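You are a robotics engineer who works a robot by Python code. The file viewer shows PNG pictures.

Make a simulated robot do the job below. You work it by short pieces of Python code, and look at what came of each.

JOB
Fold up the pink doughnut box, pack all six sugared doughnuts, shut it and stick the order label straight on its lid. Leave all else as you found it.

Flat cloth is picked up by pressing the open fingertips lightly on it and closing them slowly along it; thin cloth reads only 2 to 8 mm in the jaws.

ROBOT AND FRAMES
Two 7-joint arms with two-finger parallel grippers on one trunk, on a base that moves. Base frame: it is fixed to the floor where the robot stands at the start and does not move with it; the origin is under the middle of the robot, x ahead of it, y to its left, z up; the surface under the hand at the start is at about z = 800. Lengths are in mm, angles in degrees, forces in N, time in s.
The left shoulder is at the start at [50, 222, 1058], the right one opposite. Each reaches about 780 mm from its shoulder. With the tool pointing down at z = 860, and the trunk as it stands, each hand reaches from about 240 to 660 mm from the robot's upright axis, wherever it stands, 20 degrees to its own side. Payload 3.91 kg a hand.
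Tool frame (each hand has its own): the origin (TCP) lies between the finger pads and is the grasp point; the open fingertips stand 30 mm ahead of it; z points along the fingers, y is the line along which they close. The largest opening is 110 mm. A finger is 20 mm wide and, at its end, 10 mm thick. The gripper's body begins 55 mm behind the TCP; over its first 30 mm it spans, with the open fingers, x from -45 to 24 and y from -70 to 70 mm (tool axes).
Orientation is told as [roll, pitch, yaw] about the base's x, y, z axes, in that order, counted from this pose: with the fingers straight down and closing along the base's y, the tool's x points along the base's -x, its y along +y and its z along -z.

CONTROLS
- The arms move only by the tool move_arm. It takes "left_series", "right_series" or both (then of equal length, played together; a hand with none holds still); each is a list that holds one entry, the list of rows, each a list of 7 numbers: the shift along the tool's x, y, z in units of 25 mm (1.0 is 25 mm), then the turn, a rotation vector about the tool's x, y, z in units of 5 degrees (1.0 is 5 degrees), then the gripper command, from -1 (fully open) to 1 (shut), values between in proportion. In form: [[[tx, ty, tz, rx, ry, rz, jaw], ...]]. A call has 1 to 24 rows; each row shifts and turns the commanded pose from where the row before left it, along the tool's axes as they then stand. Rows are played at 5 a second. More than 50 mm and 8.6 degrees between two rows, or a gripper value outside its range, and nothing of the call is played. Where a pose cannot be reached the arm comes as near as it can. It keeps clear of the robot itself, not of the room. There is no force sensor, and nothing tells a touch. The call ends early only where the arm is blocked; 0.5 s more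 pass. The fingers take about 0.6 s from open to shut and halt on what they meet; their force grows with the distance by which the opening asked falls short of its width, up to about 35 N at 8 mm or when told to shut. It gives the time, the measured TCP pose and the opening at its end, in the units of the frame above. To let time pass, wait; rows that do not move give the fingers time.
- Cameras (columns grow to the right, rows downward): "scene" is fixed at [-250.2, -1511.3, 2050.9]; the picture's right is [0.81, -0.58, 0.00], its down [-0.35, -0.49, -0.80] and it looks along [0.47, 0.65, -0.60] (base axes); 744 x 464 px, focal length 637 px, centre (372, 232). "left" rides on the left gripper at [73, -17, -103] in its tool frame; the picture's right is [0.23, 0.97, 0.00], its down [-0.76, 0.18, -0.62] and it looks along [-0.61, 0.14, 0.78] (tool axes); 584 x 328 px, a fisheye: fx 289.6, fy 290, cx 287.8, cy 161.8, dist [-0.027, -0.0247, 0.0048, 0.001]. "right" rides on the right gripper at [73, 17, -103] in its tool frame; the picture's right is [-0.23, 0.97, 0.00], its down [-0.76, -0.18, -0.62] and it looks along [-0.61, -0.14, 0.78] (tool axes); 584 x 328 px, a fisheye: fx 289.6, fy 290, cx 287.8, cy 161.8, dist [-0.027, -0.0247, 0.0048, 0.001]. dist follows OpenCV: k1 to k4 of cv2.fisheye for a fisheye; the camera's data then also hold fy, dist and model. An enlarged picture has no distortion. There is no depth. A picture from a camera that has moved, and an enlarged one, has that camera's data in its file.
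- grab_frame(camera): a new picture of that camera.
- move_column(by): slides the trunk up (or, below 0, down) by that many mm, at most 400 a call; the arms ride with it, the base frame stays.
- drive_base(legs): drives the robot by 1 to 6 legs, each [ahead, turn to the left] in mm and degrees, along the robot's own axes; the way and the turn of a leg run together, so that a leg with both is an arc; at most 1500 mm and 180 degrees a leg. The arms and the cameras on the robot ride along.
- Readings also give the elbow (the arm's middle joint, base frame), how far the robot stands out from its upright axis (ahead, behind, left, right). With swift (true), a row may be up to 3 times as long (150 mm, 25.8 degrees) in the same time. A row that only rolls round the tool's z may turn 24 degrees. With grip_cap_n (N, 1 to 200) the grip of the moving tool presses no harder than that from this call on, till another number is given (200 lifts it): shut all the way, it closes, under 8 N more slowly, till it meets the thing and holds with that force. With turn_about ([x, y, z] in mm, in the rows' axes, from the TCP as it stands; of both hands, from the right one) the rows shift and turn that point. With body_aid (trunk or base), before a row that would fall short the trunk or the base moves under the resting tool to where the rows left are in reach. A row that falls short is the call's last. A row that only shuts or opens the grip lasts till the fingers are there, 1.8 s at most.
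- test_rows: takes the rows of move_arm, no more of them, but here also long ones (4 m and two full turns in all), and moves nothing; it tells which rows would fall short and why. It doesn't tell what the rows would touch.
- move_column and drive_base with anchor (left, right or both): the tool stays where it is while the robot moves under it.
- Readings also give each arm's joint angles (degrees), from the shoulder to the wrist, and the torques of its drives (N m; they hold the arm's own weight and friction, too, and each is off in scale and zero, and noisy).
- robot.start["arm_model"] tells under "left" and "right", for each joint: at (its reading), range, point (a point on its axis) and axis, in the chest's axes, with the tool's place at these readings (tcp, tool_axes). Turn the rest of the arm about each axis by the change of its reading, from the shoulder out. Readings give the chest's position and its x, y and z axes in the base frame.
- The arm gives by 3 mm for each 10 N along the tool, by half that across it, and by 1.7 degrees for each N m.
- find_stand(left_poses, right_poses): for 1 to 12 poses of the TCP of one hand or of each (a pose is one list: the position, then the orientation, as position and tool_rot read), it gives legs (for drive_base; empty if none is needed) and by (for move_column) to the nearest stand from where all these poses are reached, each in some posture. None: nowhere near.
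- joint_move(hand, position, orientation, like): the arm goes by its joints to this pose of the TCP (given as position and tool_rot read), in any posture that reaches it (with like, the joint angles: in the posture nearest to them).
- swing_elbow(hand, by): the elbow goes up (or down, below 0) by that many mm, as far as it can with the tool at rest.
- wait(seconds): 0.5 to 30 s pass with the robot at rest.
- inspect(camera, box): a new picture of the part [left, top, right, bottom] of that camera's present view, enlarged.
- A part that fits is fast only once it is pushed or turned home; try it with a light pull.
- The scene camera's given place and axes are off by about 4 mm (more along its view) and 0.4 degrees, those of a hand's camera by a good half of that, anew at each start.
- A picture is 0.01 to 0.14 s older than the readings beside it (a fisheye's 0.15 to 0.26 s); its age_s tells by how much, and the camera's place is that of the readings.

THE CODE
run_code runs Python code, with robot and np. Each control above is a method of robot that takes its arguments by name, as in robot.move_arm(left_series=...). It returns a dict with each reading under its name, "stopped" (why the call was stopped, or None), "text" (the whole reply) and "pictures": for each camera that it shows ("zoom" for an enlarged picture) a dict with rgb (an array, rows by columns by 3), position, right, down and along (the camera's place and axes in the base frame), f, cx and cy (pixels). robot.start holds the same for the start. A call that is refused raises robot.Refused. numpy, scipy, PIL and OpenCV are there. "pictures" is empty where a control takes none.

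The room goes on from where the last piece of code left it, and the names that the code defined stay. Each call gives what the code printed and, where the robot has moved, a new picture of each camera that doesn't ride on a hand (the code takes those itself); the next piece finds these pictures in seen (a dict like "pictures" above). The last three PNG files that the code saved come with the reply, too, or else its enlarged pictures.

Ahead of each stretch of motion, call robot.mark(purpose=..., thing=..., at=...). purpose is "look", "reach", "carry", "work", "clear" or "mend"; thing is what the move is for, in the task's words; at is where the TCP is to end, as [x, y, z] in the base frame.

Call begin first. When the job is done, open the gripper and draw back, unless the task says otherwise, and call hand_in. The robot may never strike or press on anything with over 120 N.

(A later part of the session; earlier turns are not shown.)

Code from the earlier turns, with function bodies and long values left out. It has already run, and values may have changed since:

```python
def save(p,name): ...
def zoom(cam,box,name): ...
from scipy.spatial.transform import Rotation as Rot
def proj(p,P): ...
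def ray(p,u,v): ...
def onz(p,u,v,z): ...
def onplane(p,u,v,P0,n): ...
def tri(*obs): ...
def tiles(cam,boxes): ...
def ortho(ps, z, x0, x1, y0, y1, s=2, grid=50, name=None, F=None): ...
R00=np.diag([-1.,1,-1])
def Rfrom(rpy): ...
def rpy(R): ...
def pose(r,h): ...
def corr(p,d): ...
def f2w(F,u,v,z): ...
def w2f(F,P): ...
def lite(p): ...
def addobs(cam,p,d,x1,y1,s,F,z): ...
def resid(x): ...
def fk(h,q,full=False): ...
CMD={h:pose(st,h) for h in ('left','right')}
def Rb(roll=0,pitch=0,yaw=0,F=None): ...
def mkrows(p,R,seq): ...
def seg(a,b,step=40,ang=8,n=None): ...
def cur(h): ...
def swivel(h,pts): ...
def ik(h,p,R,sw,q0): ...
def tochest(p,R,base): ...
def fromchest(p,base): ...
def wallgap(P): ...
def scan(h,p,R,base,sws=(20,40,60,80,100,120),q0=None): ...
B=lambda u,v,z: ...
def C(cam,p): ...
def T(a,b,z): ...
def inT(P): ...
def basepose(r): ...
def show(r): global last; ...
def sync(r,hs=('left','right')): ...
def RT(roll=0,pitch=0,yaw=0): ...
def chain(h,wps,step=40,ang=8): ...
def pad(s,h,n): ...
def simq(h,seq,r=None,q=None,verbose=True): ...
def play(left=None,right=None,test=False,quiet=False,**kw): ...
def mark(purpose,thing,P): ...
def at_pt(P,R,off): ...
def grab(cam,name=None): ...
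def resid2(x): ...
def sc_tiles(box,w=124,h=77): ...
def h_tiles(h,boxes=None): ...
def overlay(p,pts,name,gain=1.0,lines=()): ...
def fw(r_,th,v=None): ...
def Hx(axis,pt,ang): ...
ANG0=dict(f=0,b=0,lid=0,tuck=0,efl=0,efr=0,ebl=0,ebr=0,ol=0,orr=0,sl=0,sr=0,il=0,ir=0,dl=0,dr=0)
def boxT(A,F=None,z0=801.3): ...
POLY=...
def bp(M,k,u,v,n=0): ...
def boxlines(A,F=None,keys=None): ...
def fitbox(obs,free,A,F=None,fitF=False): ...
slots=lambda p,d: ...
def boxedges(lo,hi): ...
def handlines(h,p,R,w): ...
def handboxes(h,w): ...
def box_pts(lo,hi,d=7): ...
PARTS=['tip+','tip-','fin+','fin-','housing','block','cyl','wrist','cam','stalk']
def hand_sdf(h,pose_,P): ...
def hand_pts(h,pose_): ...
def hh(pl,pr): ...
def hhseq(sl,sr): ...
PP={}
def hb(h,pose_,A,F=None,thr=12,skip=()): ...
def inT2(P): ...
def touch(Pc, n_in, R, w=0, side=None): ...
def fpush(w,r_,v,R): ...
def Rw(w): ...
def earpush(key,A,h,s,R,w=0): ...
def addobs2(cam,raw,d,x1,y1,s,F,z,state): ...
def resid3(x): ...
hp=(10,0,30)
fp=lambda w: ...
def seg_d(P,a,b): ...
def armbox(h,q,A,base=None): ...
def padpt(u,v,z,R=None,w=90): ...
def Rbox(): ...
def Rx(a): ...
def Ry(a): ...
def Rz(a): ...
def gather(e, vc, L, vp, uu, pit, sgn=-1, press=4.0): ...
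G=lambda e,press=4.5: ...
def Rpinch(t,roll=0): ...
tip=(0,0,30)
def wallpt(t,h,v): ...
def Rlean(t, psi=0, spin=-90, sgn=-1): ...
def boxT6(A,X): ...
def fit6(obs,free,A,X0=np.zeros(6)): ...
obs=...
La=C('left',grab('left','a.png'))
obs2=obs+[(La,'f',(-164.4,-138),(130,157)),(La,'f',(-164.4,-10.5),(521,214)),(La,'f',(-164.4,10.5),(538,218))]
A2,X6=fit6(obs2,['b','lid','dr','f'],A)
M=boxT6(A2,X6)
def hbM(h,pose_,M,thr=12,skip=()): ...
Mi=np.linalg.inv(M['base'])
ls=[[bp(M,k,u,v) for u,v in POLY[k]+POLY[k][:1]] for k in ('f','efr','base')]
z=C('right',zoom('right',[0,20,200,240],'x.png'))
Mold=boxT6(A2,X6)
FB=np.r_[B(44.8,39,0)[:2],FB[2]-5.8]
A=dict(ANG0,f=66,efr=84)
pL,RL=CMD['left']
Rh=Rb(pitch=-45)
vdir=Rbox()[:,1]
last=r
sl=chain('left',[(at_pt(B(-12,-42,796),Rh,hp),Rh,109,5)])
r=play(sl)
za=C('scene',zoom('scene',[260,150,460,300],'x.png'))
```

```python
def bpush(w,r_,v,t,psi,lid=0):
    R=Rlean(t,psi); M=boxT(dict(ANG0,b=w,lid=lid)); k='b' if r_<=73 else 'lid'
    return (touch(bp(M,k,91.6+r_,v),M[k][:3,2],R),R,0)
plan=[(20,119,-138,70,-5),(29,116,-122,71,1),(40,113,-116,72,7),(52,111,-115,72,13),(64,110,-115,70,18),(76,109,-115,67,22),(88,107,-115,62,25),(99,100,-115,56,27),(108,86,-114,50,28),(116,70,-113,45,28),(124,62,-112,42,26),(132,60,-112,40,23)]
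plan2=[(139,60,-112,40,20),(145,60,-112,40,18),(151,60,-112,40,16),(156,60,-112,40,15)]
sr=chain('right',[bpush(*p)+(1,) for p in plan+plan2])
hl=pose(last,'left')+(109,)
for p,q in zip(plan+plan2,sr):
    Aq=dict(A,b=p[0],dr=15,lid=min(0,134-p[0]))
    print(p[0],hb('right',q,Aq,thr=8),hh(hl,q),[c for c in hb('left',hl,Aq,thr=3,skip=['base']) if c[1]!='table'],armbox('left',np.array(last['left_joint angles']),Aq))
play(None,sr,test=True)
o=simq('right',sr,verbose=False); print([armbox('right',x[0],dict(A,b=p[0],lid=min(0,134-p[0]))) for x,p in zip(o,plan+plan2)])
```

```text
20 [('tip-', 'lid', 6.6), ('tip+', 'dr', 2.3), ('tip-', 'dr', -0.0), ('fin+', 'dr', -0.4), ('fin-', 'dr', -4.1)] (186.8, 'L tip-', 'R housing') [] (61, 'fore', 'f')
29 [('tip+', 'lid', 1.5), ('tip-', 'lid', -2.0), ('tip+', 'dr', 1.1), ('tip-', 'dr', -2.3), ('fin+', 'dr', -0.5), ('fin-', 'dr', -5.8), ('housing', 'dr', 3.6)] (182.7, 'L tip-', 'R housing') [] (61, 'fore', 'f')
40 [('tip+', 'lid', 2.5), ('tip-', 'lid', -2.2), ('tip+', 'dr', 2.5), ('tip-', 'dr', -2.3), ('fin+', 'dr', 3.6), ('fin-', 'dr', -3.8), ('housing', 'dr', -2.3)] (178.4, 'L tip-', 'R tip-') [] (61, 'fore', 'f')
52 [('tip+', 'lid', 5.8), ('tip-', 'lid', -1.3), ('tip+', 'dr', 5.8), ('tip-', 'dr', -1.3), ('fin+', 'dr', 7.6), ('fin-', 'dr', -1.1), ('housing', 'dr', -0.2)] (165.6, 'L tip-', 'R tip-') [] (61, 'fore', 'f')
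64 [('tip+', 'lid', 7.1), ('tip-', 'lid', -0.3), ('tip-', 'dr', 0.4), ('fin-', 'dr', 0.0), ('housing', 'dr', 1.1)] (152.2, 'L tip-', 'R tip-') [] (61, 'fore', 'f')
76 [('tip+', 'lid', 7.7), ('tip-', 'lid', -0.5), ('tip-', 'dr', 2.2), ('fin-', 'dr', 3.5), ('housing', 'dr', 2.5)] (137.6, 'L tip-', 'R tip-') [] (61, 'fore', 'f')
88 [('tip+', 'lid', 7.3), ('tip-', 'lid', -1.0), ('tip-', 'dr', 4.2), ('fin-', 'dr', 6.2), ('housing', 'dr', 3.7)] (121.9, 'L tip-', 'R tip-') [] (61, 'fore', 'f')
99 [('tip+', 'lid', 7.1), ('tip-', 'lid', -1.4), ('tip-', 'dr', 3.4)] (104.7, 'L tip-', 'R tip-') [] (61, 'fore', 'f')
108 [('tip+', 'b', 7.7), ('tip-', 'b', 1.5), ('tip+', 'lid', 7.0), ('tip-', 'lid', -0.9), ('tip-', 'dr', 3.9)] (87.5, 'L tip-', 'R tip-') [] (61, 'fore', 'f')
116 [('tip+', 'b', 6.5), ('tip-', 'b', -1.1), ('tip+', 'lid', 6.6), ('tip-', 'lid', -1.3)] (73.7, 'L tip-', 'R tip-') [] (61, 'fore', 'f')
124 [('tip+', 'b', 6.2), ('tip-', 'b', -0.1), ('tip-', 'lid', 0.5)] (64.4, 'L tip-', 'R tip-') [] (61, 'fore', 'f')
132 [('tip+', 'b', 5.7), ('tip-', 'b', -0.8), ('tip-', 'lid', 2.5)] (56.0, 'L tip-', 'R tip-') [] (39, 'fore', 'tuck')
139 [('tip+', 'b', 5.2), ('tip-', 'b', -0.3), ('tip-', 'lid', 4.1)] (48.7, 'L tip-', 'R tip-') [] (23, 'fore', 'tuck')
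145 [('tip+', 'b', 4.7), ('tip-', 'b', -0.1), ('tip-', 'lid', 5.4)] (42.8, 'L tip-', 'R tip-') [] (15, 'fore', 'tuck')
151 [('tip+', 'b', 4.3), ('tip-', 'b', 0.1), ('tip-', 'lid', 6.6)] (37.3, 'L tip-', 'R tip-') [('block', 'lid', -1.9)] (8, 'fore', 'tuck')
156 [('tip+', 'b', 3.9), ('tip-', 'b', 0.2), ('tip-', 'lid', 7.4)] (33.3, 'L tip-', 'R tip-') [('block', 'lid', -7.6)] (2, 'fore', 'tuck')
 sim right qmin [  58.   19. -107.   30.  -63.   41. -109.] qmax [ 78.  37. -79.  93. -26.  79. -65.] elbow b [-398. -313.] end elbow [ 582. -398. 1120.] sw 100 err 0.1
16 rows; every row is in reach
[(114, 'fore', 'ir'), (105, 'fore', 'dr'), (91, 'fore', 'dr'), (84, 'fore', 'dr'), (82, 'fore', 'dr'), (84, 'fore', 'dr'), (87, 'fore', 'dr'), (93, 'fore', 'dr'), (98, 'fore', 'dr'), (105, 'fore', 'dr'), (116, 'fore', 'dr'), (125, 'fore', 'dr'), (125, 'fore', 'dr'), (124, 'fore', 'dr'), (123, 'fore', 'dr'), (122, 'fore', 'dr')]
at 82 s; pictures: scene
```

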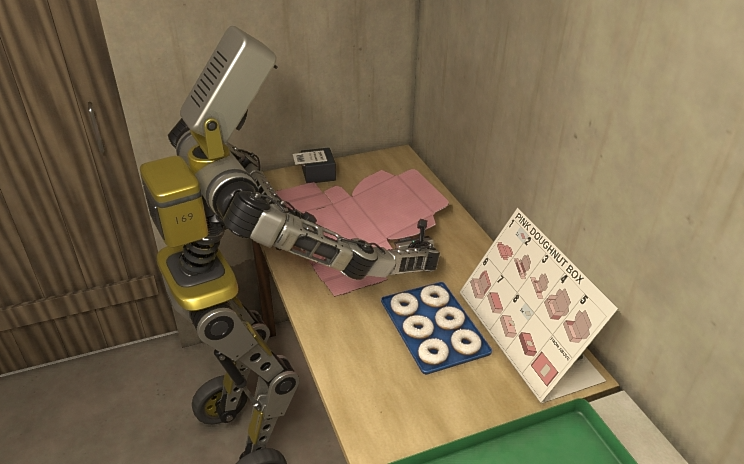

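```python
plan=[(20,119,-138,70,-5),(29,115,-124,71,1),(40,111,-121,72,7),(52,108,-121,72,13),(64,107,-120,70,18),(76,106,-118,67,22),(88,104,-116,62,25)]
sr=chain('right',[bpush(*p)+(1,) for p in plan])
mark('work','back wall of the doughnut box',bpush(156,60,-112,40,15)[0])
r=play(None,sr); print(r['right_joint torques'])
Ra=C('right',grab('right','c.png')); za=C('scene',zoom('scene',[260,110,460,300],'x.png')); overlay(za,[],'a.png',1,boxlines(dict(A,b=88,dr=15)));
```

```text
t 83.4 stopped None base [ 206.9 -121.1   -5.2 1179.4]
  left T [575.   26.4 830. ] rot [  0.  -46.3  -9.9] w 109.1 | err T [ 0.9 -1.5  5.7] [-0.2 -1.3  0.3] | q [ 41.  26. -93. 120.  -7. -91.  89.] elbow [400. 302. 969.]
  right T [725.9 -60.5 911.8] rot [  0.2  61.9 -75. ] w 0.2 | err T [ 1.4 -1.3  0.6] [-0.1 -0.1  0. ] | q [  69.   31.  -86.   60.  -38.   74. -100.] elbow [ 586. -367. 1081.]
[12.91, 0.35, 4.61, 1.23, 0.69, 0.6, 0.13]
at 83 s; pictures: scene, c.png, x.png, a.png
```

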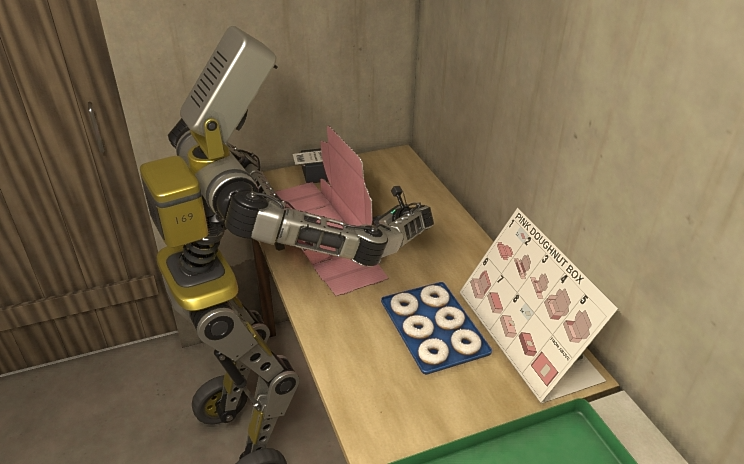

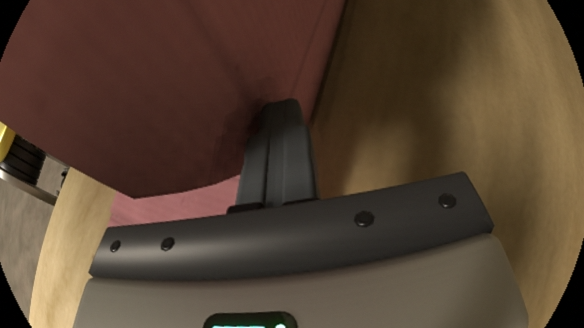

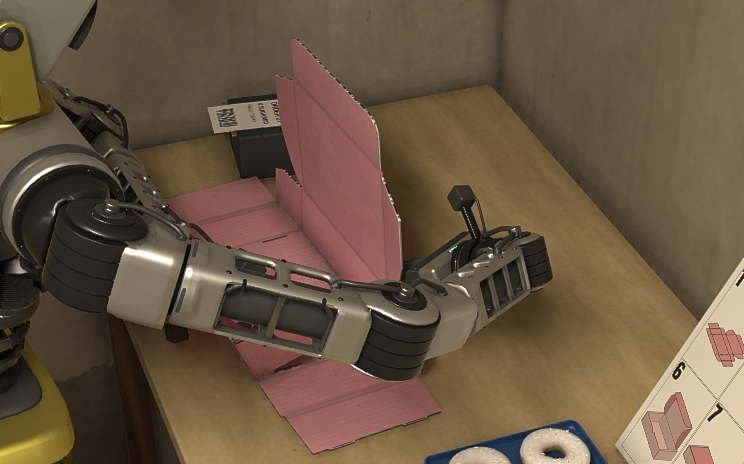

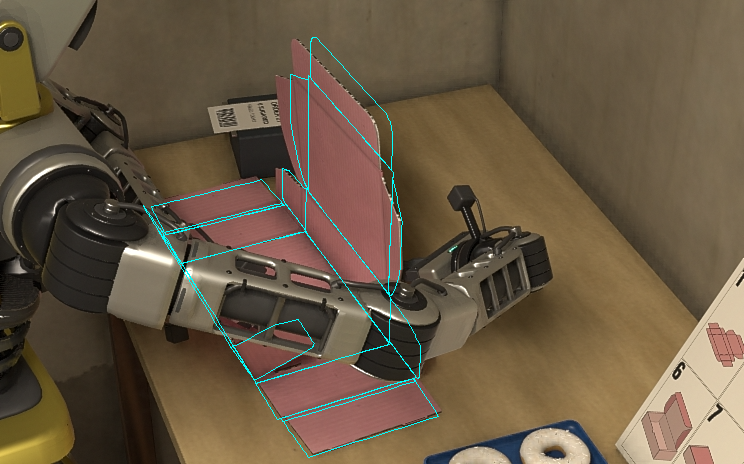

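```python
FB=np.r_[B(-0.5,1.5,0)[:2],FB[2]+1.0]
plan=[(99,98,-115,56,27),(108,86,-114,50,28),(116,72,-113,45,28),(124,64,-112,42,26),(131,61,-112,40,23),(137,61,-112,40,20)]
sr=chain('right',[bpush(*p)+(1,) for p in plan])
r=play(None,sr); print(r['right_joint torques'])
Ra=C('right',grab('right')); overlay(Ra,[],'c.png',1.3,boxlines(dict(A,b=136,dr=10),keys=['b','ebr','lid','dr','orr']))
za=C('scene',zoom('scene',[220,110,420,300],'x.png')); overlay(za,[],'a.png',1,boxlines(dict(A,b=136,dr=10)));
```

```text
t 85.0 stopped None base [ 206.4 -122.4   -5.3 1177. ]
  left T [575.   26.2 830. ] rot [  0.  -46.3  -9.9] w 109.1 | err T [ 0.9 -1.7  5.7] [-0.2 -1.3  0.3] | q [ 41.  26. -93. 121.  -7. -92.  89.] elbow [407. 300. 965.]
  right T [668.7 -41.9 875.8] rot [  0.3  39.7 -79.1] w 0.2 | err T [ 1.6 -0.9  2.7] [-0.3 -0.3 -0.1] | q [  78.   35. -103.   87.  -59.   50.  -72.] elbow [ 587. -386. 1121.]
[10.18, -0.6, 4.8, 2.56, 0.72, 0.19, 0.14]
at 85 s; pictures: scene, c.png, x.png, a.png
```

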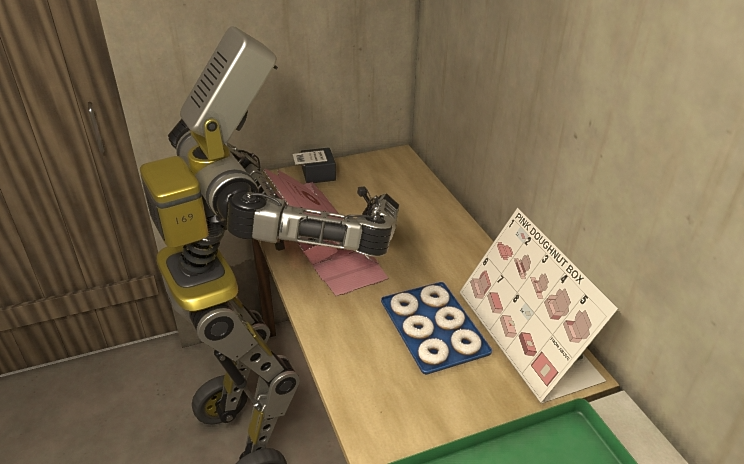

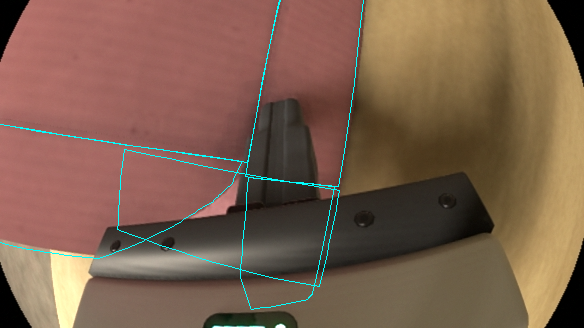

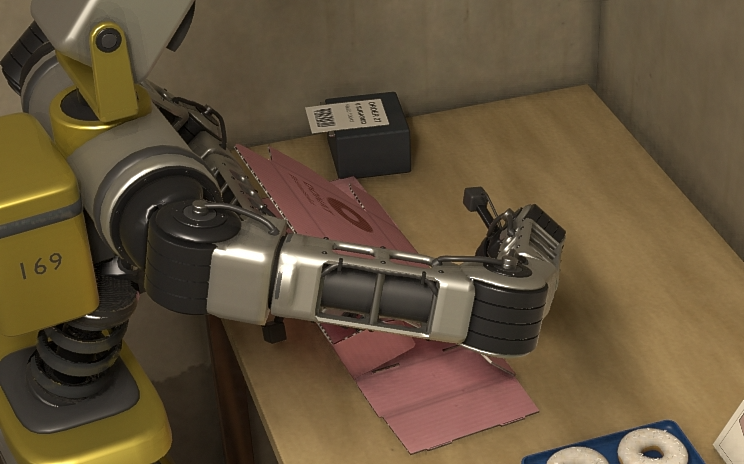

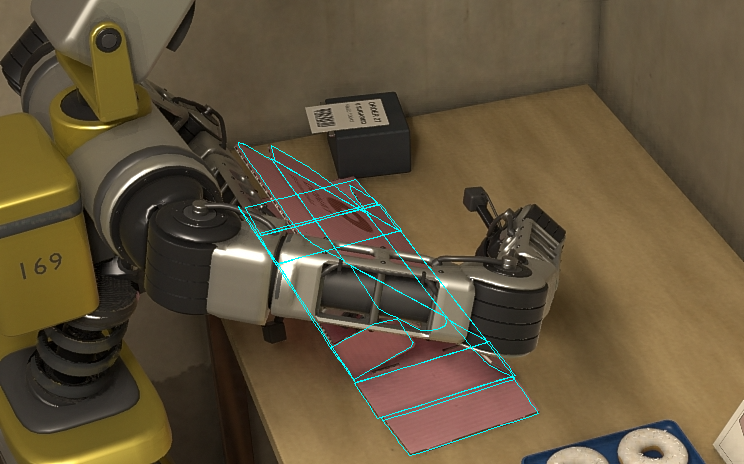

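```python
plan=[(143,60,-112,40,18),(148,59,-112,40,17),(152,59,-112,40,16)]
sr=chain('right',[bpush(*p)+(1,) for p in plan])
r=play(None,sr); print(r['right_joint torques'],r['left_joint torques'])
Ra=C('right',grab('right')); overlay(Ra,[],'c.png',1.3,boxlines(dict(A,b=149,lid=-10,dr=10),keys=['b','ebr','lid','dr','orr']))
za=C('scene',zoom('scene',[220,110,420,300],'x.png')); overlay(za,[],'a.png',1,boxlines(dict(A,b=149,lid=-10,dr=10)));
```

```text
t 85.9 stopped None base [ 205.7 -122.2   -5.3 1178.2]
  left T [574.4  26.3 830.8] rot [  0.  -46.4  -9.9] w 109.1 | err T [ 0.3 -1.5  6.5] [-0.2 -1.4  0.3] | q [ 41.  26. -93. 121.  -7. -92.  89.] elbow [407. 300. 965.]
  right T [661.5 -42.4 866.7] rot [  1.   40.3 -82.6] w 0.2 | err T [ 3.  -0.1  7.1] [ 0.4 -0.7 -0. ] | q [  78.   37. -104.   91.  -62.   44.  -67.] elbow [ 584. -398. 1119.]
[5.2, -0.97, 0.31, 1.92, -0.24, 0.63, 0.06] [2.82, 2.56, 0.0, 1.08, 1.61, 0.0, 0.16]
at 86 s; pictures: scene, c.png, x.png, a.png
```

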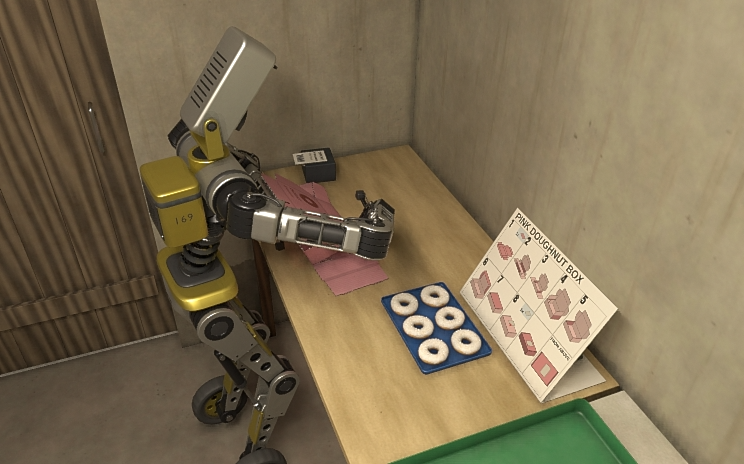

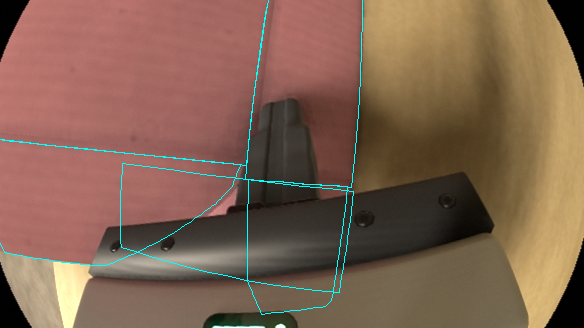

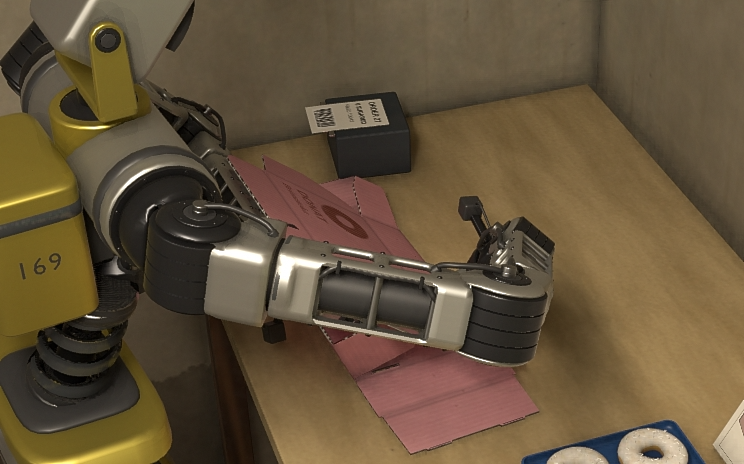

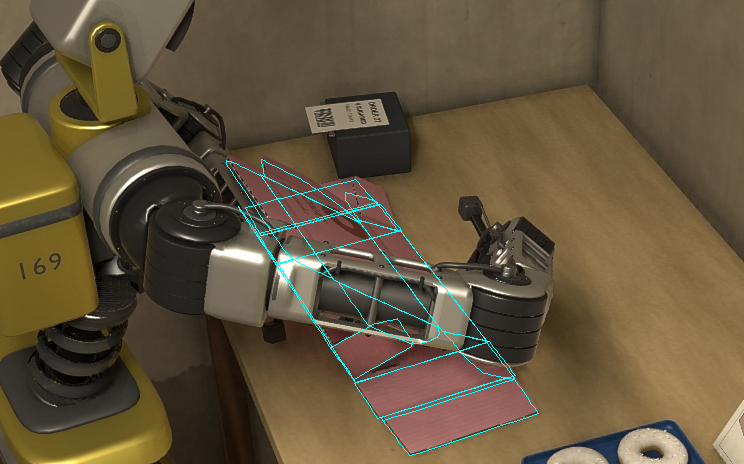

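```python
za=C('scene',zoom('scene',[275,160,365,225],'a.png')); overlay(za,[],'b.png',1,boxlines(dict(A,b=145,lid=-6,dr=10),keys=['b','ebl','lid','dl','ol','il']));
La=C('left',grab('left','c.png'))
```

```text
at 87 s; pictures: a.png, b.png, c.png
```

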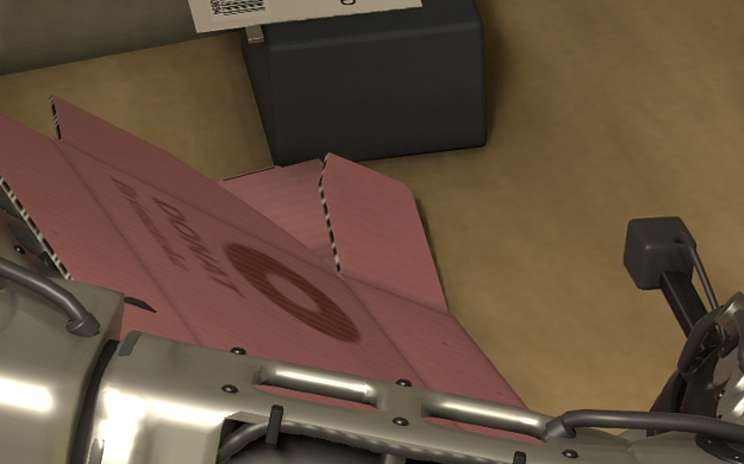

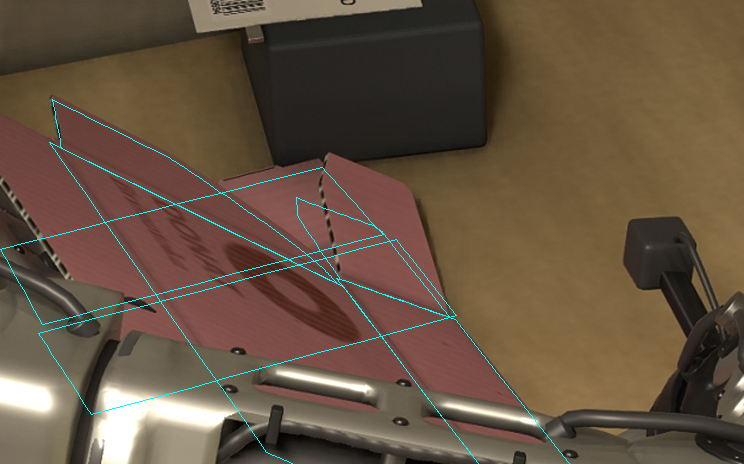

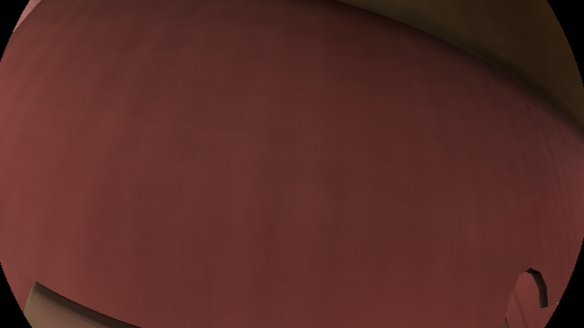

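```python
plan=[(141,60,-112,40,18),(128,60,-116,43,22),(114,58,-134,50,24),(100,52,-165,54,20),(84,45,-187,54,14),(68,41,-192,54,8),(52,40,-192,54,5)]
sr=chain('right',[bpush(*p)+(1,) for p in plan])
for p,q in zip(plan,sr):
    print(p[0],hb('right',q,dict(A,b=max(p[0],62),dr=8),thr=8),hb('right',q,dict(A,b=max(p[0]-10,58),dr=8),thr=2,skip=['b','ebr']))
play(None,sr,test=True)
```

```text
141 [('tip+', 'b', 5.1), ('tip-', 'b', -0.2), ('tip-', 'lid', 4.8)] [('tip-', 'lid', -3.7)]
128 [('tip+', 'b', 5.9), ('tip-', 'b', -0.9), ('tip-', 'lid', 2.1)] [('tip+', 'lid', 0.6), ('tip-', 'lid', -6.1), ('fin-', 'lid', 1.3), ('fin-', 'dr', 1.4)]
114 [('tip+', 'b', 6.8), ('tip-', 'b', -1.2), ('tip-', 'lid', 1.4), ('tip+', 'ebr', 7.6), ('tip-', 'ebr', -0.9), ('tip-', 'dr', 4.0)] [('tip+', 'lid', 0.7), ('tip-', 'lid', -1.5), ('tip-', 'dr', -2.2), ('fin-', 'dr', -0.5)]
100 [('tip+', 'ebr', 7.6), ('tip-', 'ebr', -1.5), ('fin-', 'ebr', 4.4)] []
84 [('tip+', 'ebr', 7.9), ('tip-', 'ebr', -1.0), ('fin-', 'ebr', -2.0)] []
68 [('tip+', 'ebr', 4.1), ('tip-', 'ebr', -3.4), ('fin+', 'ebr', 4.0), ('fin-', 'ebr', -6.7)] []
52 [('tip+', 'ebr', 7.6), ('tip-', 'ebr', -0.7), ('fin+', 'ebr', 7.0), ('fin-', 'ebr', -6.8)] []
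 sim right qmin [  63.   35. -104.   67.  -60.   48.  -99.] qmax [ 78.  43. -90.  89. -40.  65. -70.] elbow b [-429. -387.] end elbow [ 552. -427. 1074.] sw 95 err 0.1
7 rows; every row is in reach
at 87 s; pictures: scene
```

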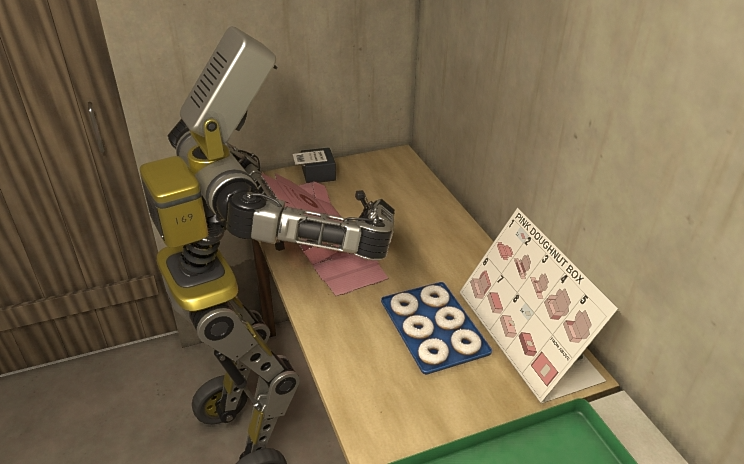

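```python
plan=[(141,60,-112,40,18),(128,60,-116,43,22),(114,58,-134,50,24),(100,52,-165,54,24),(82,45,-187,54,24),(64,43,-192,54,24),(46,44,-194,54,24)]
sr=chain('right',[bpush(*p)+(1,) for p in plan])
mark('reach','right back ear of the doughnut box',sr[-1][0])
r=play(None,sr); print(r['right_joint torques'])
Ra=C('right',grab('right')); overlay(Ra,[],'c.png',1.3,boxlines(dict(A,b=65,dr=8),keys=['b','ebr','lid','dr','orr']))
za=C('scene',zoom('scene',[260,110,460,300],'x.png')); overlay(za,[],'a.png',1,boxlines(dict(A,b=65,dr=8)));
```

```text
t 88.5 stopped None base [ 206.2 -121.9   -5.3 1178. ]
  left T [574.6  26.6 830.8] rot [  0.  -46.3  -9.9] w 109.1 | err T [ 0.4 -1.3  6.5] [-0.2 -1.3  0.3] | q [ 41.  26. -93. 121.  -7. -92.  89.] elbow [407. 300. 965.]
  right T [ 759.3 -131.   841.3] rot [ -0.3  54.1 -75.1] w 0.2 | err T [ 0.1 -0.6 -0.3] [0.1 0.2 0.4] | q [  66.   27.  -89.   40.  -42.   82. -112.] elbow [ 582. -351. 1067.]
[14.11, 1.68, 3.62, 0.4, 0.66, 0.16, 0.14]
at 88 s; pictures: scene, c.png, x.png, a.png
```

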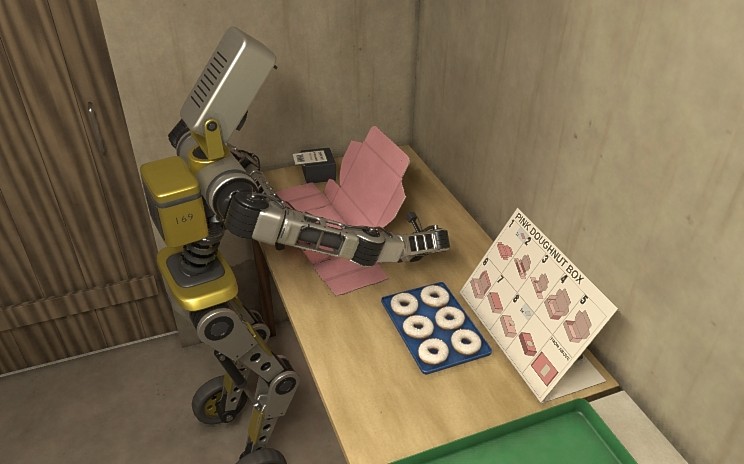

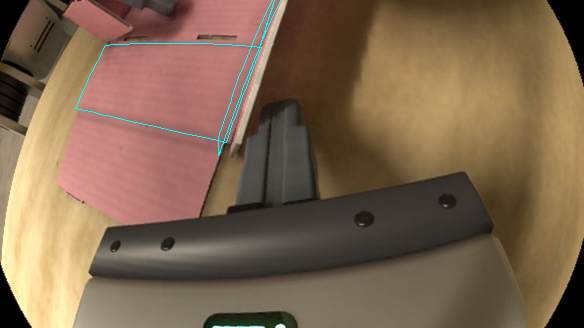

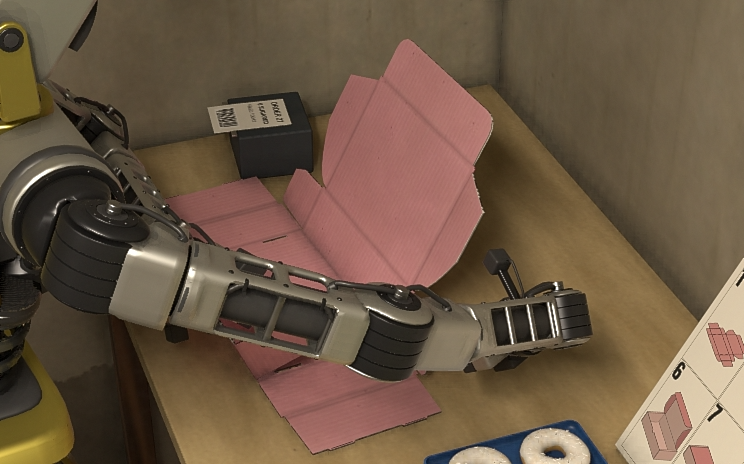

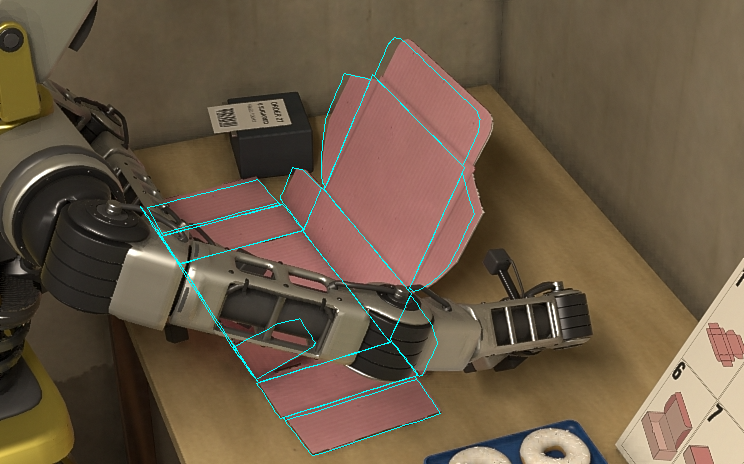

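```python
A=dict(ANG0,f=64,efr=84,b=63,lid=-1,dr=3,ebr=-4,ebl=-4)
pl=[(0,64,52,22),(18,67,50,17),(38,70,46,12),(58,70,42,6),(80,67,37,0),(102,63,32,-4),(124,60,27,-6),(144,58,23,-6),(158,57,20,-6),(164,57,20,-6)]
sr=[]
for e,b,t,psi in pl:
    R=Rlean(t,psi); sr.append((earpush('ebr',dict(A,b=b,ebr=e),36,54,R),R,0))
hl=pose(last,'left')+(109,)
for (e,b,t,psi),q in zip(pl,sr): print(e,hb('right',q,dict(A,b=b,ebr=e),thr=14),hh(hl,q))
sr=chain('right',[q+(1,) for q in sr]); play(None,sr,test=True)
o=simq('right',sr,verbose=False); print([armbox('right',x[0],A) for x in o])
```

```text
0 [('tip+', 'ebr', 6.6), ('tip-', 'ebr', -1.0), ('fin+', 'ebr', 6.0), ('fin-', 'ebr', -5.2)] (135.1, 'L tip-', 'R tip-')
18 [('tip+', 'ebr', 6.4), ('tip-', 'ebr', -0.4), ('fin+', 'ebr', 11.1), ('fin-', 'ebr', 0.1)] (121.8, 'L tip-', 'R tip-')
38 [('tip+', 'ebr', 4.9), ('tip-', 'ebr', 0.2), ('fin-', 'ebr', 5.5)] (104.8, 'L tip-', 'R tip-')
58 [('tip+', 'ebr', 3.3), ('tip-', 'ebr', 0.8), ('fin-', 'ebr', 10.1)] (88.8, 'L tip-', 'R tip-')
80 [('tip+', 'ebr', 1.6), ('tip-', 'ebr', 0.2)] (74.8, 'L tip-', 'R tip-')
102 [('tip+', 'ebr', 0.6), ('tip-', 'ebr', 1.1)] (62.1, 'L tip-', 'R tip-')
124 [('tip+', 'ebr', -0.1), ('tip-', 'ebr', 3.8)] (58.9, 'L tip-', 'R tip-')
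144 [('tip+', 'ebr', -0.2), ('tip-', 'ebr', 5.3)] (65.9, 'L tip-', 'R tip-')
158 [('tip+', 'ebr', -0.2), ('tip-', 'ebr', 6.1), ('fin+', 'ebr', 12.9)] (74.1, 'L tip-', 'R tip-')
164 [('tip+', 'b', 11.7), ('tip+', 'ebr', -0.1), ('tip-', 'ebr', 6.4), ('fin+', 'ebr', 12.3)] (77.8, 'L tip-', 'R tip-')
 sim right qmin [  66.   24. -115.   53.  -87.   36. -106.] qmax [ 90.  49. -90. 104. -43.  74. -16.] elbow b [-451. -334.] end elbow [ 609. -334. 1166.] sw 108 err 0.1
10 rows; every row is in reach
[(119, 'fore', 'dr'), (120, 'fore', 'dr'), (118, 'fore', 'dr'), (118, 'fore', 'dr'), (116, 'fore', 'dr'), (115, 'fore', 'dr'), (106, 'fore', 'dr'), (93, 'fore', 'dr'), (83, 'fore', 'dr'), (78, 'fore', 'dr')]
at 88 s; pictures: scene
```

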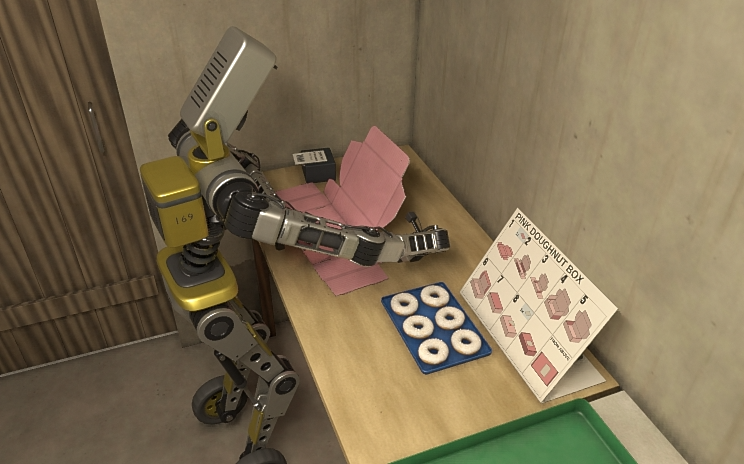

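```python
pl=[(0,64,52,24,34,56),(18,66,50,19,29,60),(38,68,46,13,25,62),(58,68,42,6,23,63),(80,66,37,0,23,63),(102,63,32,-4,23,63),(124,61,27,-6,23,63),(144,60,23,-6,23,63),(158,59,20,-6,24,63),(163,59,20,-6,24,63)]
sr=[]
for e,b,t,psi,h,s in pl:
    R=Rlean(t,psi); sr.append((earpush('ebr',dict(A,b=b,ebr=e),h,s,R),R,0))
for p,q in list(zip(pl,sr))[3::2]: print(p[0],hb('right',q,dict(A,b=p[1],ebr=p[0]),thr=10),hh(hl,q))
mark('work','right back ear of the doughnut box',sr[-1][0])
r=play(None,chain('right',[q+(1,) for q in sr]))
Ra=C('right',grab('right')); overlay(Ra,[],'c.png',1.3,boxlines(dict(A,b=59,ebr=162),keys=['b','ebr','lid','dr','orr']))
za=C('scene',zoom('scene',[260,110,460,300],'x.png')); overlay(za,[],'a.png',1,boxlines(dict(A,b=59,ebr=162)));
```

```text
58 [('tip+', 'ebr', 3.9), ('tip-', 'ebr', 0.3), ('fin-', 'ebr', 9.6)] (83.2, 'L tip-', 'R tip-')
102 [('tip+', 'ebr', 0.3), ('tip-', 'ebr', 1.6)] (47.4, 'L tip-', 'R tip-')
144 [('tip+', 'ebr', -0.8), ('tip-', 'ebr', 5.1)] (50.8, 'L tip-', 'R tip-')
163 [('tip+', 'ebr', -0.3), ('tip-', 'ebr', 6.5)] (66.1, 'L tip-', 'R tip-')
t 90.9 stopped None base [ 206.4 -123.9   -5.3 1177.9]
  left T [574.7  26.5 830.8] rot [  0.  -46.3  -9.9] w 109.1 | err T [ 0.6 -1.4  6.5] [-0.2 -1.3  0.3] | q [ 41.  26. -93. 120.  -7. -92.  89.] elbow [403. 304. 968.]
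  right T [680.9 -16.2 857.6] rot [   0.1   19.8 -105.2] w 0.2 | err T [-1.2 -1.8  0.2] [-0.2 -0.  -0. ] | q [  90.   23. -117.   92.  -86.   43.  -14.] elbow [ 613. -328. 1168.]
at 91 s; pictures: scene, c.png, x.png, a.png
```

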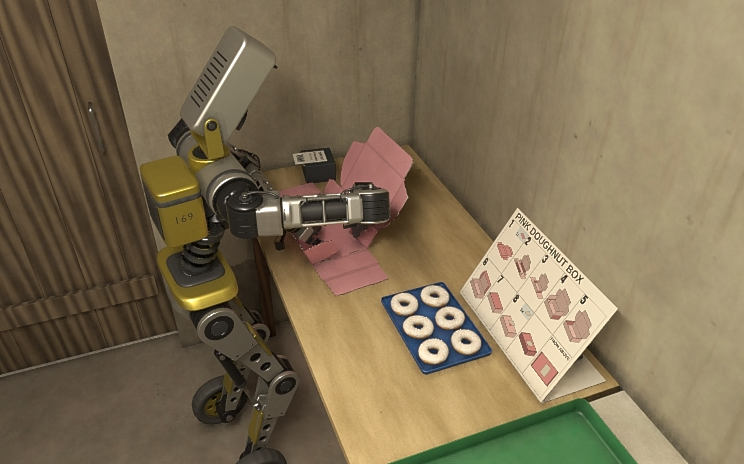

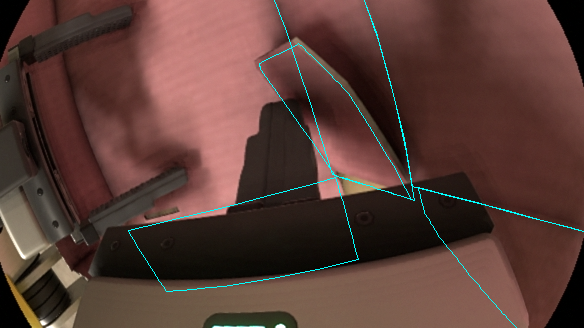

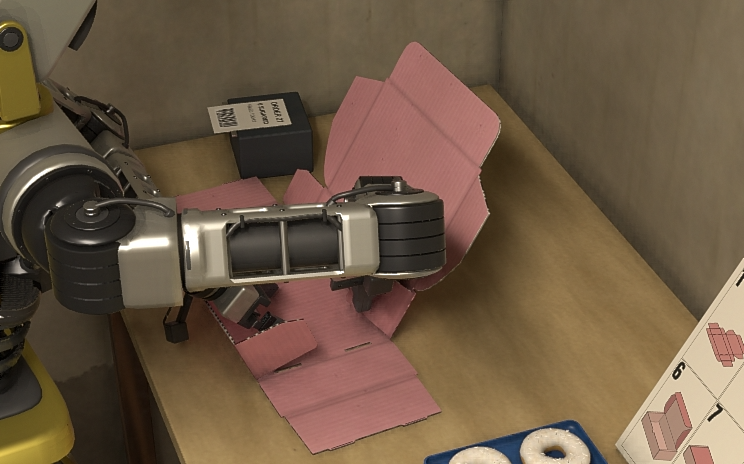

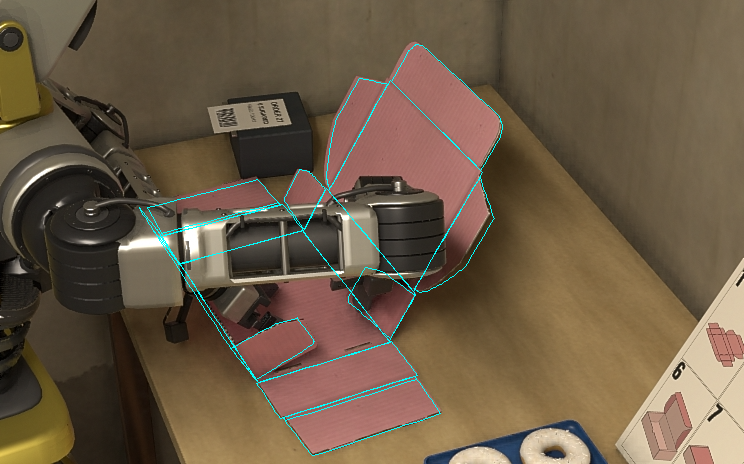

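```python
A=dict(A,b=61,ebr=84)
ret=[]
for e,b,t,psi,spin in ((140,60,24,-6,-86),(113,61,28,-4,-79),(88,62,33,-2,-72),(66,62,37,0,-65)):
    R=Rlean(t,psi,spin); ret.append((earpush('ebr',dict(A,b=b,ebr=e),26,63,R),R,0,1))
Rsd=Rlean(58,0,0); Rq=Rlean(46,0,-35)
sr=chain('right',ret+[(at_pt(B(-5,-255,850),Rq,tip),Rq,0,4),(at_pt(B(-45,-308,820),Rsd,tip),Rsd,0,5)])
R_mid=Rbox()@Ry(-27)@Rz(-30)@R00; Rpi=Rpinch(17); VPIN=45
sl=[cur('left')]*3+chain('left',[(at_pt(B(-14,-38,850),Rb(pitch=-40,yaw=-5),tip),Rb(pitch=-40,yaw=-5),109,2),(at_pt(B(-55,5,900),R_mid,tip),R_mid,90,4),(at_pt(wallpt(24,92,VPIN),Rpinch(20),tip),Rpinch(20),60,8),(at_pt(wallpt(17,15,VPIN),Rpi,tip),Rpi,56,3)])
play(sl,sr,test=True); print(hhseq(sl,sr))
print([ (i,hb('left',q,A,skip=['base'],thr=6)) for i,q in enumerate(sl) if i>2 and hb('left',q,A,skip=['base'],thr=6)])
print([ (i,hb('right',q,A,thr=8)) for i,q in enumerate(sr) if i>2 and hb('right',q,A,thr=8)])
for n,P in zip(PARTS,hand_pts('right',sr[-1])):
    Q=inT2(P); print(n,Q.min(0).round(),Q.max(0).round())
```

```text
sim left qmin [  41.   27. -104.  120.   -5. -104.    5.] qmax [ 68.  45. -83. 152.  41. -85.  89.] elbow b [303. 388.] end elbow [ 406.  387. 1072.] sw 84 err 0.1
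 sim right qmin [  48.   29. -117.   99.  -88.   35. -205.] qmax [ 91.  78. -92. 111. -29.  44. -16.] elbow b [-553. -360.] end elbow [ 422. -553. 1125.] sw 115 err 0.2
20 rows; left hand would fall short: row 12, 13, 14, 15, 16, 17, 18 (row 12: joint 4 at its end (1 is at the shoulder); short by 10.0 mm and 7.0 degrees; another posture of the arm reaches the last pose; with body_aid the robot looks for a place from which the rows are in reach)
right hand would fall short: row 13, 14, 15, 16, 17, 18, 19, 20 (row 13: joint 7 at its end (1 is at the shoulder); short by 4.0 mm and 2.0 degrees; another posture of the arm reaches the last pose; with body_aid the robot looks for a place from which the rows are in reach)
(53.6, 'L tip-', 'R tip-', 1)
[(19, [('tip-', 'table', 4.5)])]
[]
tip+ [ 570. -264.  820.] [ 593. -231.  844.]
tip- [ 571. -269.  812.] [ 594. -237.  836.]
fin+ [ 572. -310.  836.] [ 599. -253.  879.]
fin- [ 572. -319.  822.] [ 600. -262.  865.]
housing [ 561. -382.  818.] [ 618. -278.  938.]
block [ 612. -365.  855.] [ 639. -307.  912.]
cyl [ 558. -417.  863.] [ 630. -332.  949.]
wrist [ 561. -473.  891.] [ 637. -379.  985.]
cam [ 491. -381.  889.] [ 531. -331.  935.]
stalk [ 526. -384.  902.] [ 565. -351.  929.]
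at 91 s; pictures: scene
```

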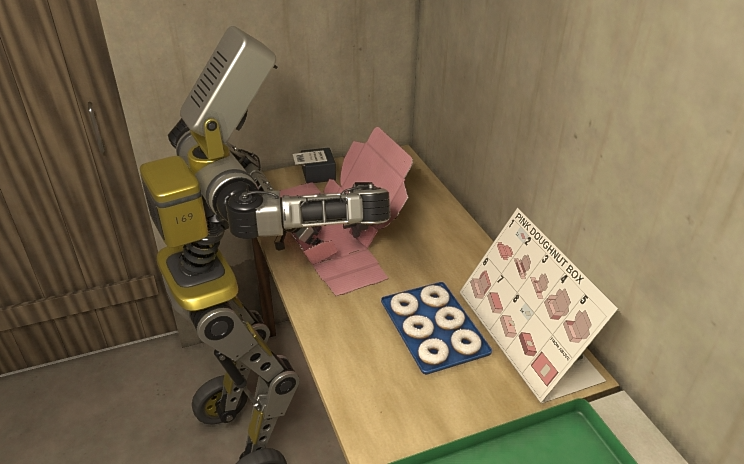

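```python
ret=[]
for e,b,t,psi,spin in ((140,60,24,-6,-90),(113,61,30,-4,-90),(88,62,36,-2,-90),(66,62,42,0,-90)):
    R=Rlean(t,psi,spin); ret.append((earpush('ebr',dict(A,b=b,ebr=e),26,63,R),R,0,1))
Rsd=Rlean(67,-6,-90); Rq=Rlean(56,-3,-90)
sr=chain('right',ret+[(at_pt(B(-5,-250,848),Rq,tip),Rq,0,3),(at_pt(B(-48,-306,820),Rsd,tip),Rsd,0,3)])
R_mid=Rbox()@Ry(-22)@Rz(-30)@R00; Rpi=Rpinch(17); VPIN=0
sl=[cur('left')]*3+chain('left',[(at_pt(B(-14,-40,850),Rb(pitch=-36,yaw=-5),tip),Rb(pitch=-36,yaw=-5),109,2),(at_pt(B(-55,-30,895),R_mid,tip),R_mid,90,4),(at_pt(B(-122,-18,886),Rpinch(13),tip),Rpinch(13),62,8),(at_pt(wallpt(17,15,VPIN),Rpi,tip),Rpi,56,3)])
play(sl,sr,test=True); print(hhseq(sl,sr))
print([ (i,hb('left',q,A,skip=['base'],thr=10)) for i,q in enumerate(sl) if i>2 and hb('left',q,A,skip=['base'],thr=10)])
print([ (i,hb('right',q,A,thr=8)) for i,q in enumerate(sr) if i>2 and hb('right',q,A,thr=8)])
for n,P in zip(PARTS,hand_pts('right',sr[-1])):
    Q=inT2(P); print(n,Q.min(0).round(),Q.max(0).round())
```

```text
sim left qmin [  41.   26. -102.  120.   -5. -107.   10.] qmax [ 67.  34. -81. 141.  54. -90.  89.] elbow b [303. 346.] end elbow [ 440.  346. 1051.] sw 78 err 0.2
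 sim right qmin [  39.   29. -117.   99.  -88.   34. -132.] qmax [ 91.  78. -89. 108. -11.  45. -12.] elbow b [-553. -359.] end elbow [ 414. -553. 1116.] sw 120 err 0.1
20 rows; every row is in reach
(52.1, 'L tip-', 'R tip-', 1)
[(11, [('tip-', 'f', 9.4)]), (19, [('tip-', 'table', 4.5)])]
[]
tip+ [ 577. -268.  811.] [ 588. -232.  841.]
tip- [ 567. -267.  811.] [ 578. -232.  841.]
fin+ [ 577. -319.  822.] [ 594. -259.  863.]
fin- [ 561. -318.  822.] [ 578. -259.  863.]
housing [ 522. -369.  831.] [ 632. -304.  894.]
block [ 555. -383.  817.] [ 598. -337.  853.]
cyl [ 543. -424.  842.] [ 610. -346.  925.]
wrist [ 541. -485.  862.] [ 611. -397.  952.]
cam [ 580. -360.  927.] [ 612. -312.  974.]
stalk [ 582. -381.  904.] [ 599. -344.  947.]
at 91 s; pictures: scene
```

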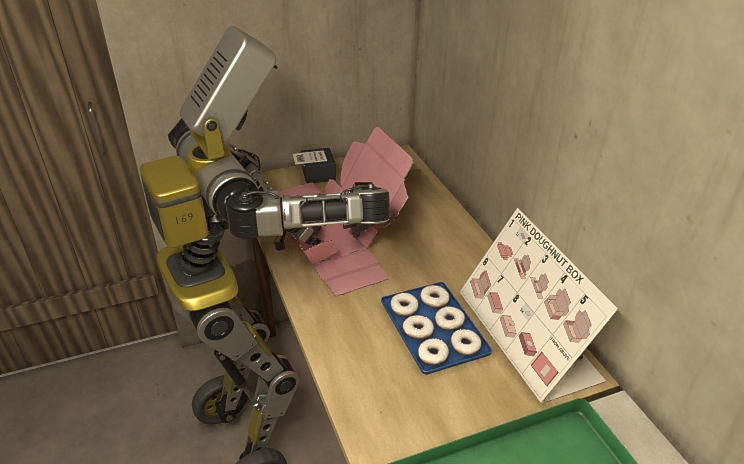

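```python
sl[-1]=(at_pt(wallpt(17,18,VPIN),Rpi,tip),Rpi,56)
mark('reach','right side wall of the doughnut box',sr[-1][0])
r=play(sl,sr)
La=C('left',grab('left')); overlay(La,[],'b.png',1.3,boxlines(A,FB,['f','efr','base','ebr']))
Ra=C('right',grab('right')); overlay(Ra,[],'c.png',1.0,boxlines(A,keys=['f','efr','b','ebr','orr','ir']))
za=C('scene',zoom('scene',[260,110,460,300],'x.png')); overlay(za,[],'a.png',1,boxlines(A));
```

```text
t 95.6 stopped None base [ 206.9 -121.5   -5.3 1177.5]
  left T [492.4  63.6 846.5] rot [ 17.1   0.3 -99.2] w 55.8 | err T [ 1.2  0.5 -0.7] [ 0.3 -0.1  0. ] | q [  66.   32. -106.  134.   39.  -89.   14.] elbow [ 455.  341. 1068.]
  right T [ 578.1 -265.2  832.8] rot [   0.6   66.8 -104.8] w 0.2 | err T [ 0.6 -1.6  1.1] [-0.3 -0.2 -0.1] | q [  38.   79.  -87.  100.  -11.   45. -131.] elbow [ 410. -554. 1119.]
at 96 s; pictures: scene, c.png, x.png, a.png
```

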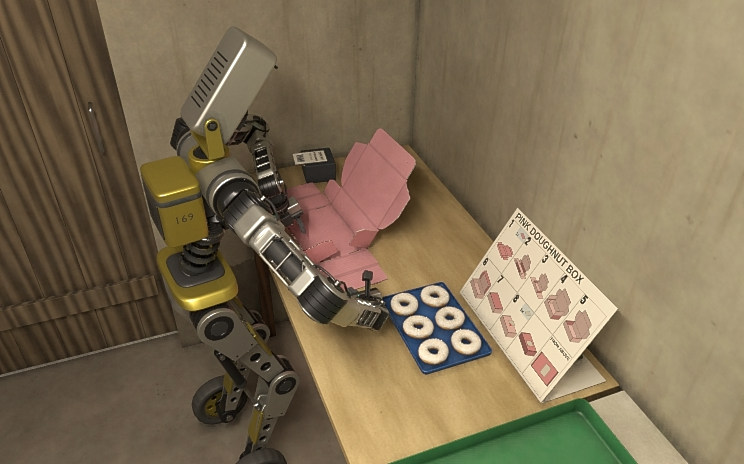

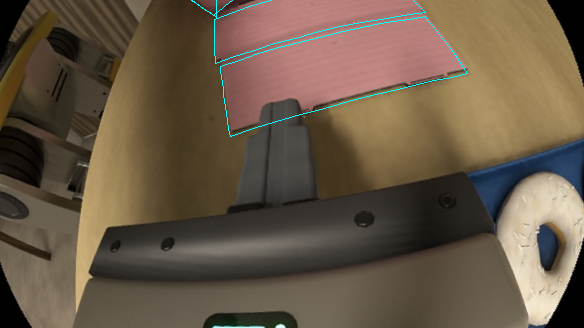

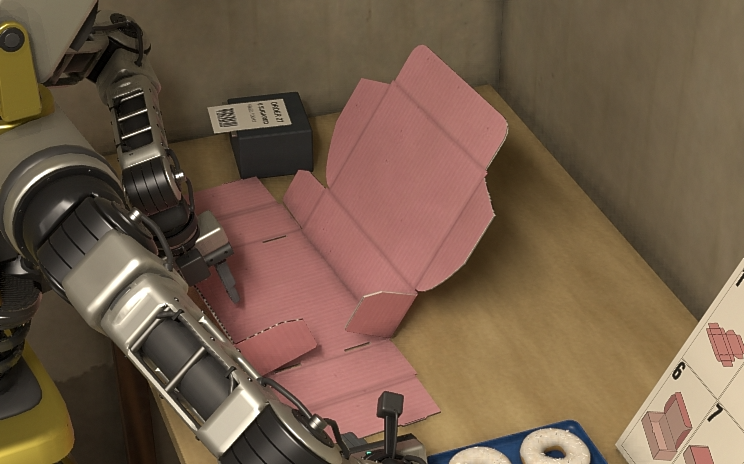

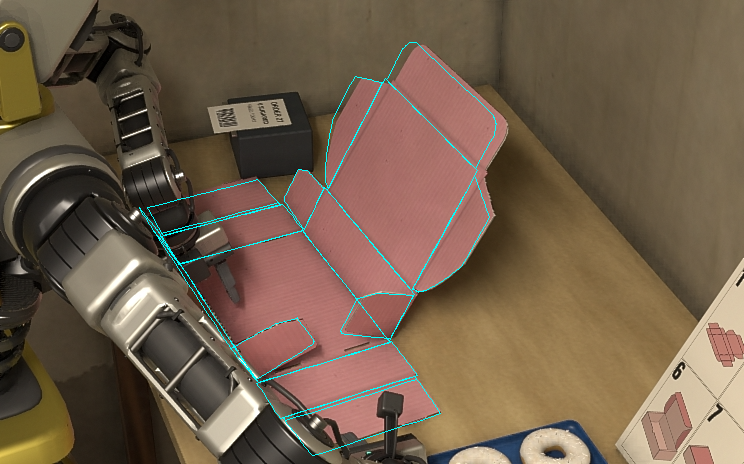

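```python
pL,RL=CMD['left']; PLdown=(pL.copy(),RL.copy())
def rot_about(p,R,P0,axis,ang):
    Q=Rot.from_rotvec(np.array(axis)/np.linalg.norm(axis)*np.radians(ang)).as_matrix(); return P0+Q@(p-P0),Q@R
udir=Rbox()[:,0]; vdir=Rbox()[:,1]
pu,Ru=rot_about(pL,RL,B(0,292,800),udir,-5)
mark('work','doughnut box',pu)
r=play([(pL,RL,0)],None,quiet=True); print(r['left_width'])
r=play(chain('left',[(pu,Ru,0,3)]))
Ra=C('right',grab('right','c.png')); za=C('scene',zoom('scene',[260,110,460,300],'a.png')); La=C('left',grab('left','b.png'))
```

```text
2.6
t 97.4 stopped None base [ 206.9 -121.6   -5.3 1177.5]
  left T [490.8  68.9 872.4] rot [ 17.1  -4.4 -99.3] w 2.6 | err T [ 0.1  0.6 -0.1] [ 0.6 -0.2 -0.1] | q [  68.   38. -103.  139.   41.  -86.   12.] elbow [ 441.  365. 1082.]
  right T [ 578.  -265.1  832.7] rot [   0.7   66.9 -104.8] w 0.2 | err T [ 0.5 -1.5  1. ] [-0.2 -0.2 -0.2] | q [  38.   79.  -87.  100.  -11.   45. -131.] elbow [ 410. -554. 1119.]
at 97 s; pictures: scene, c.png, a.png, b.png
```

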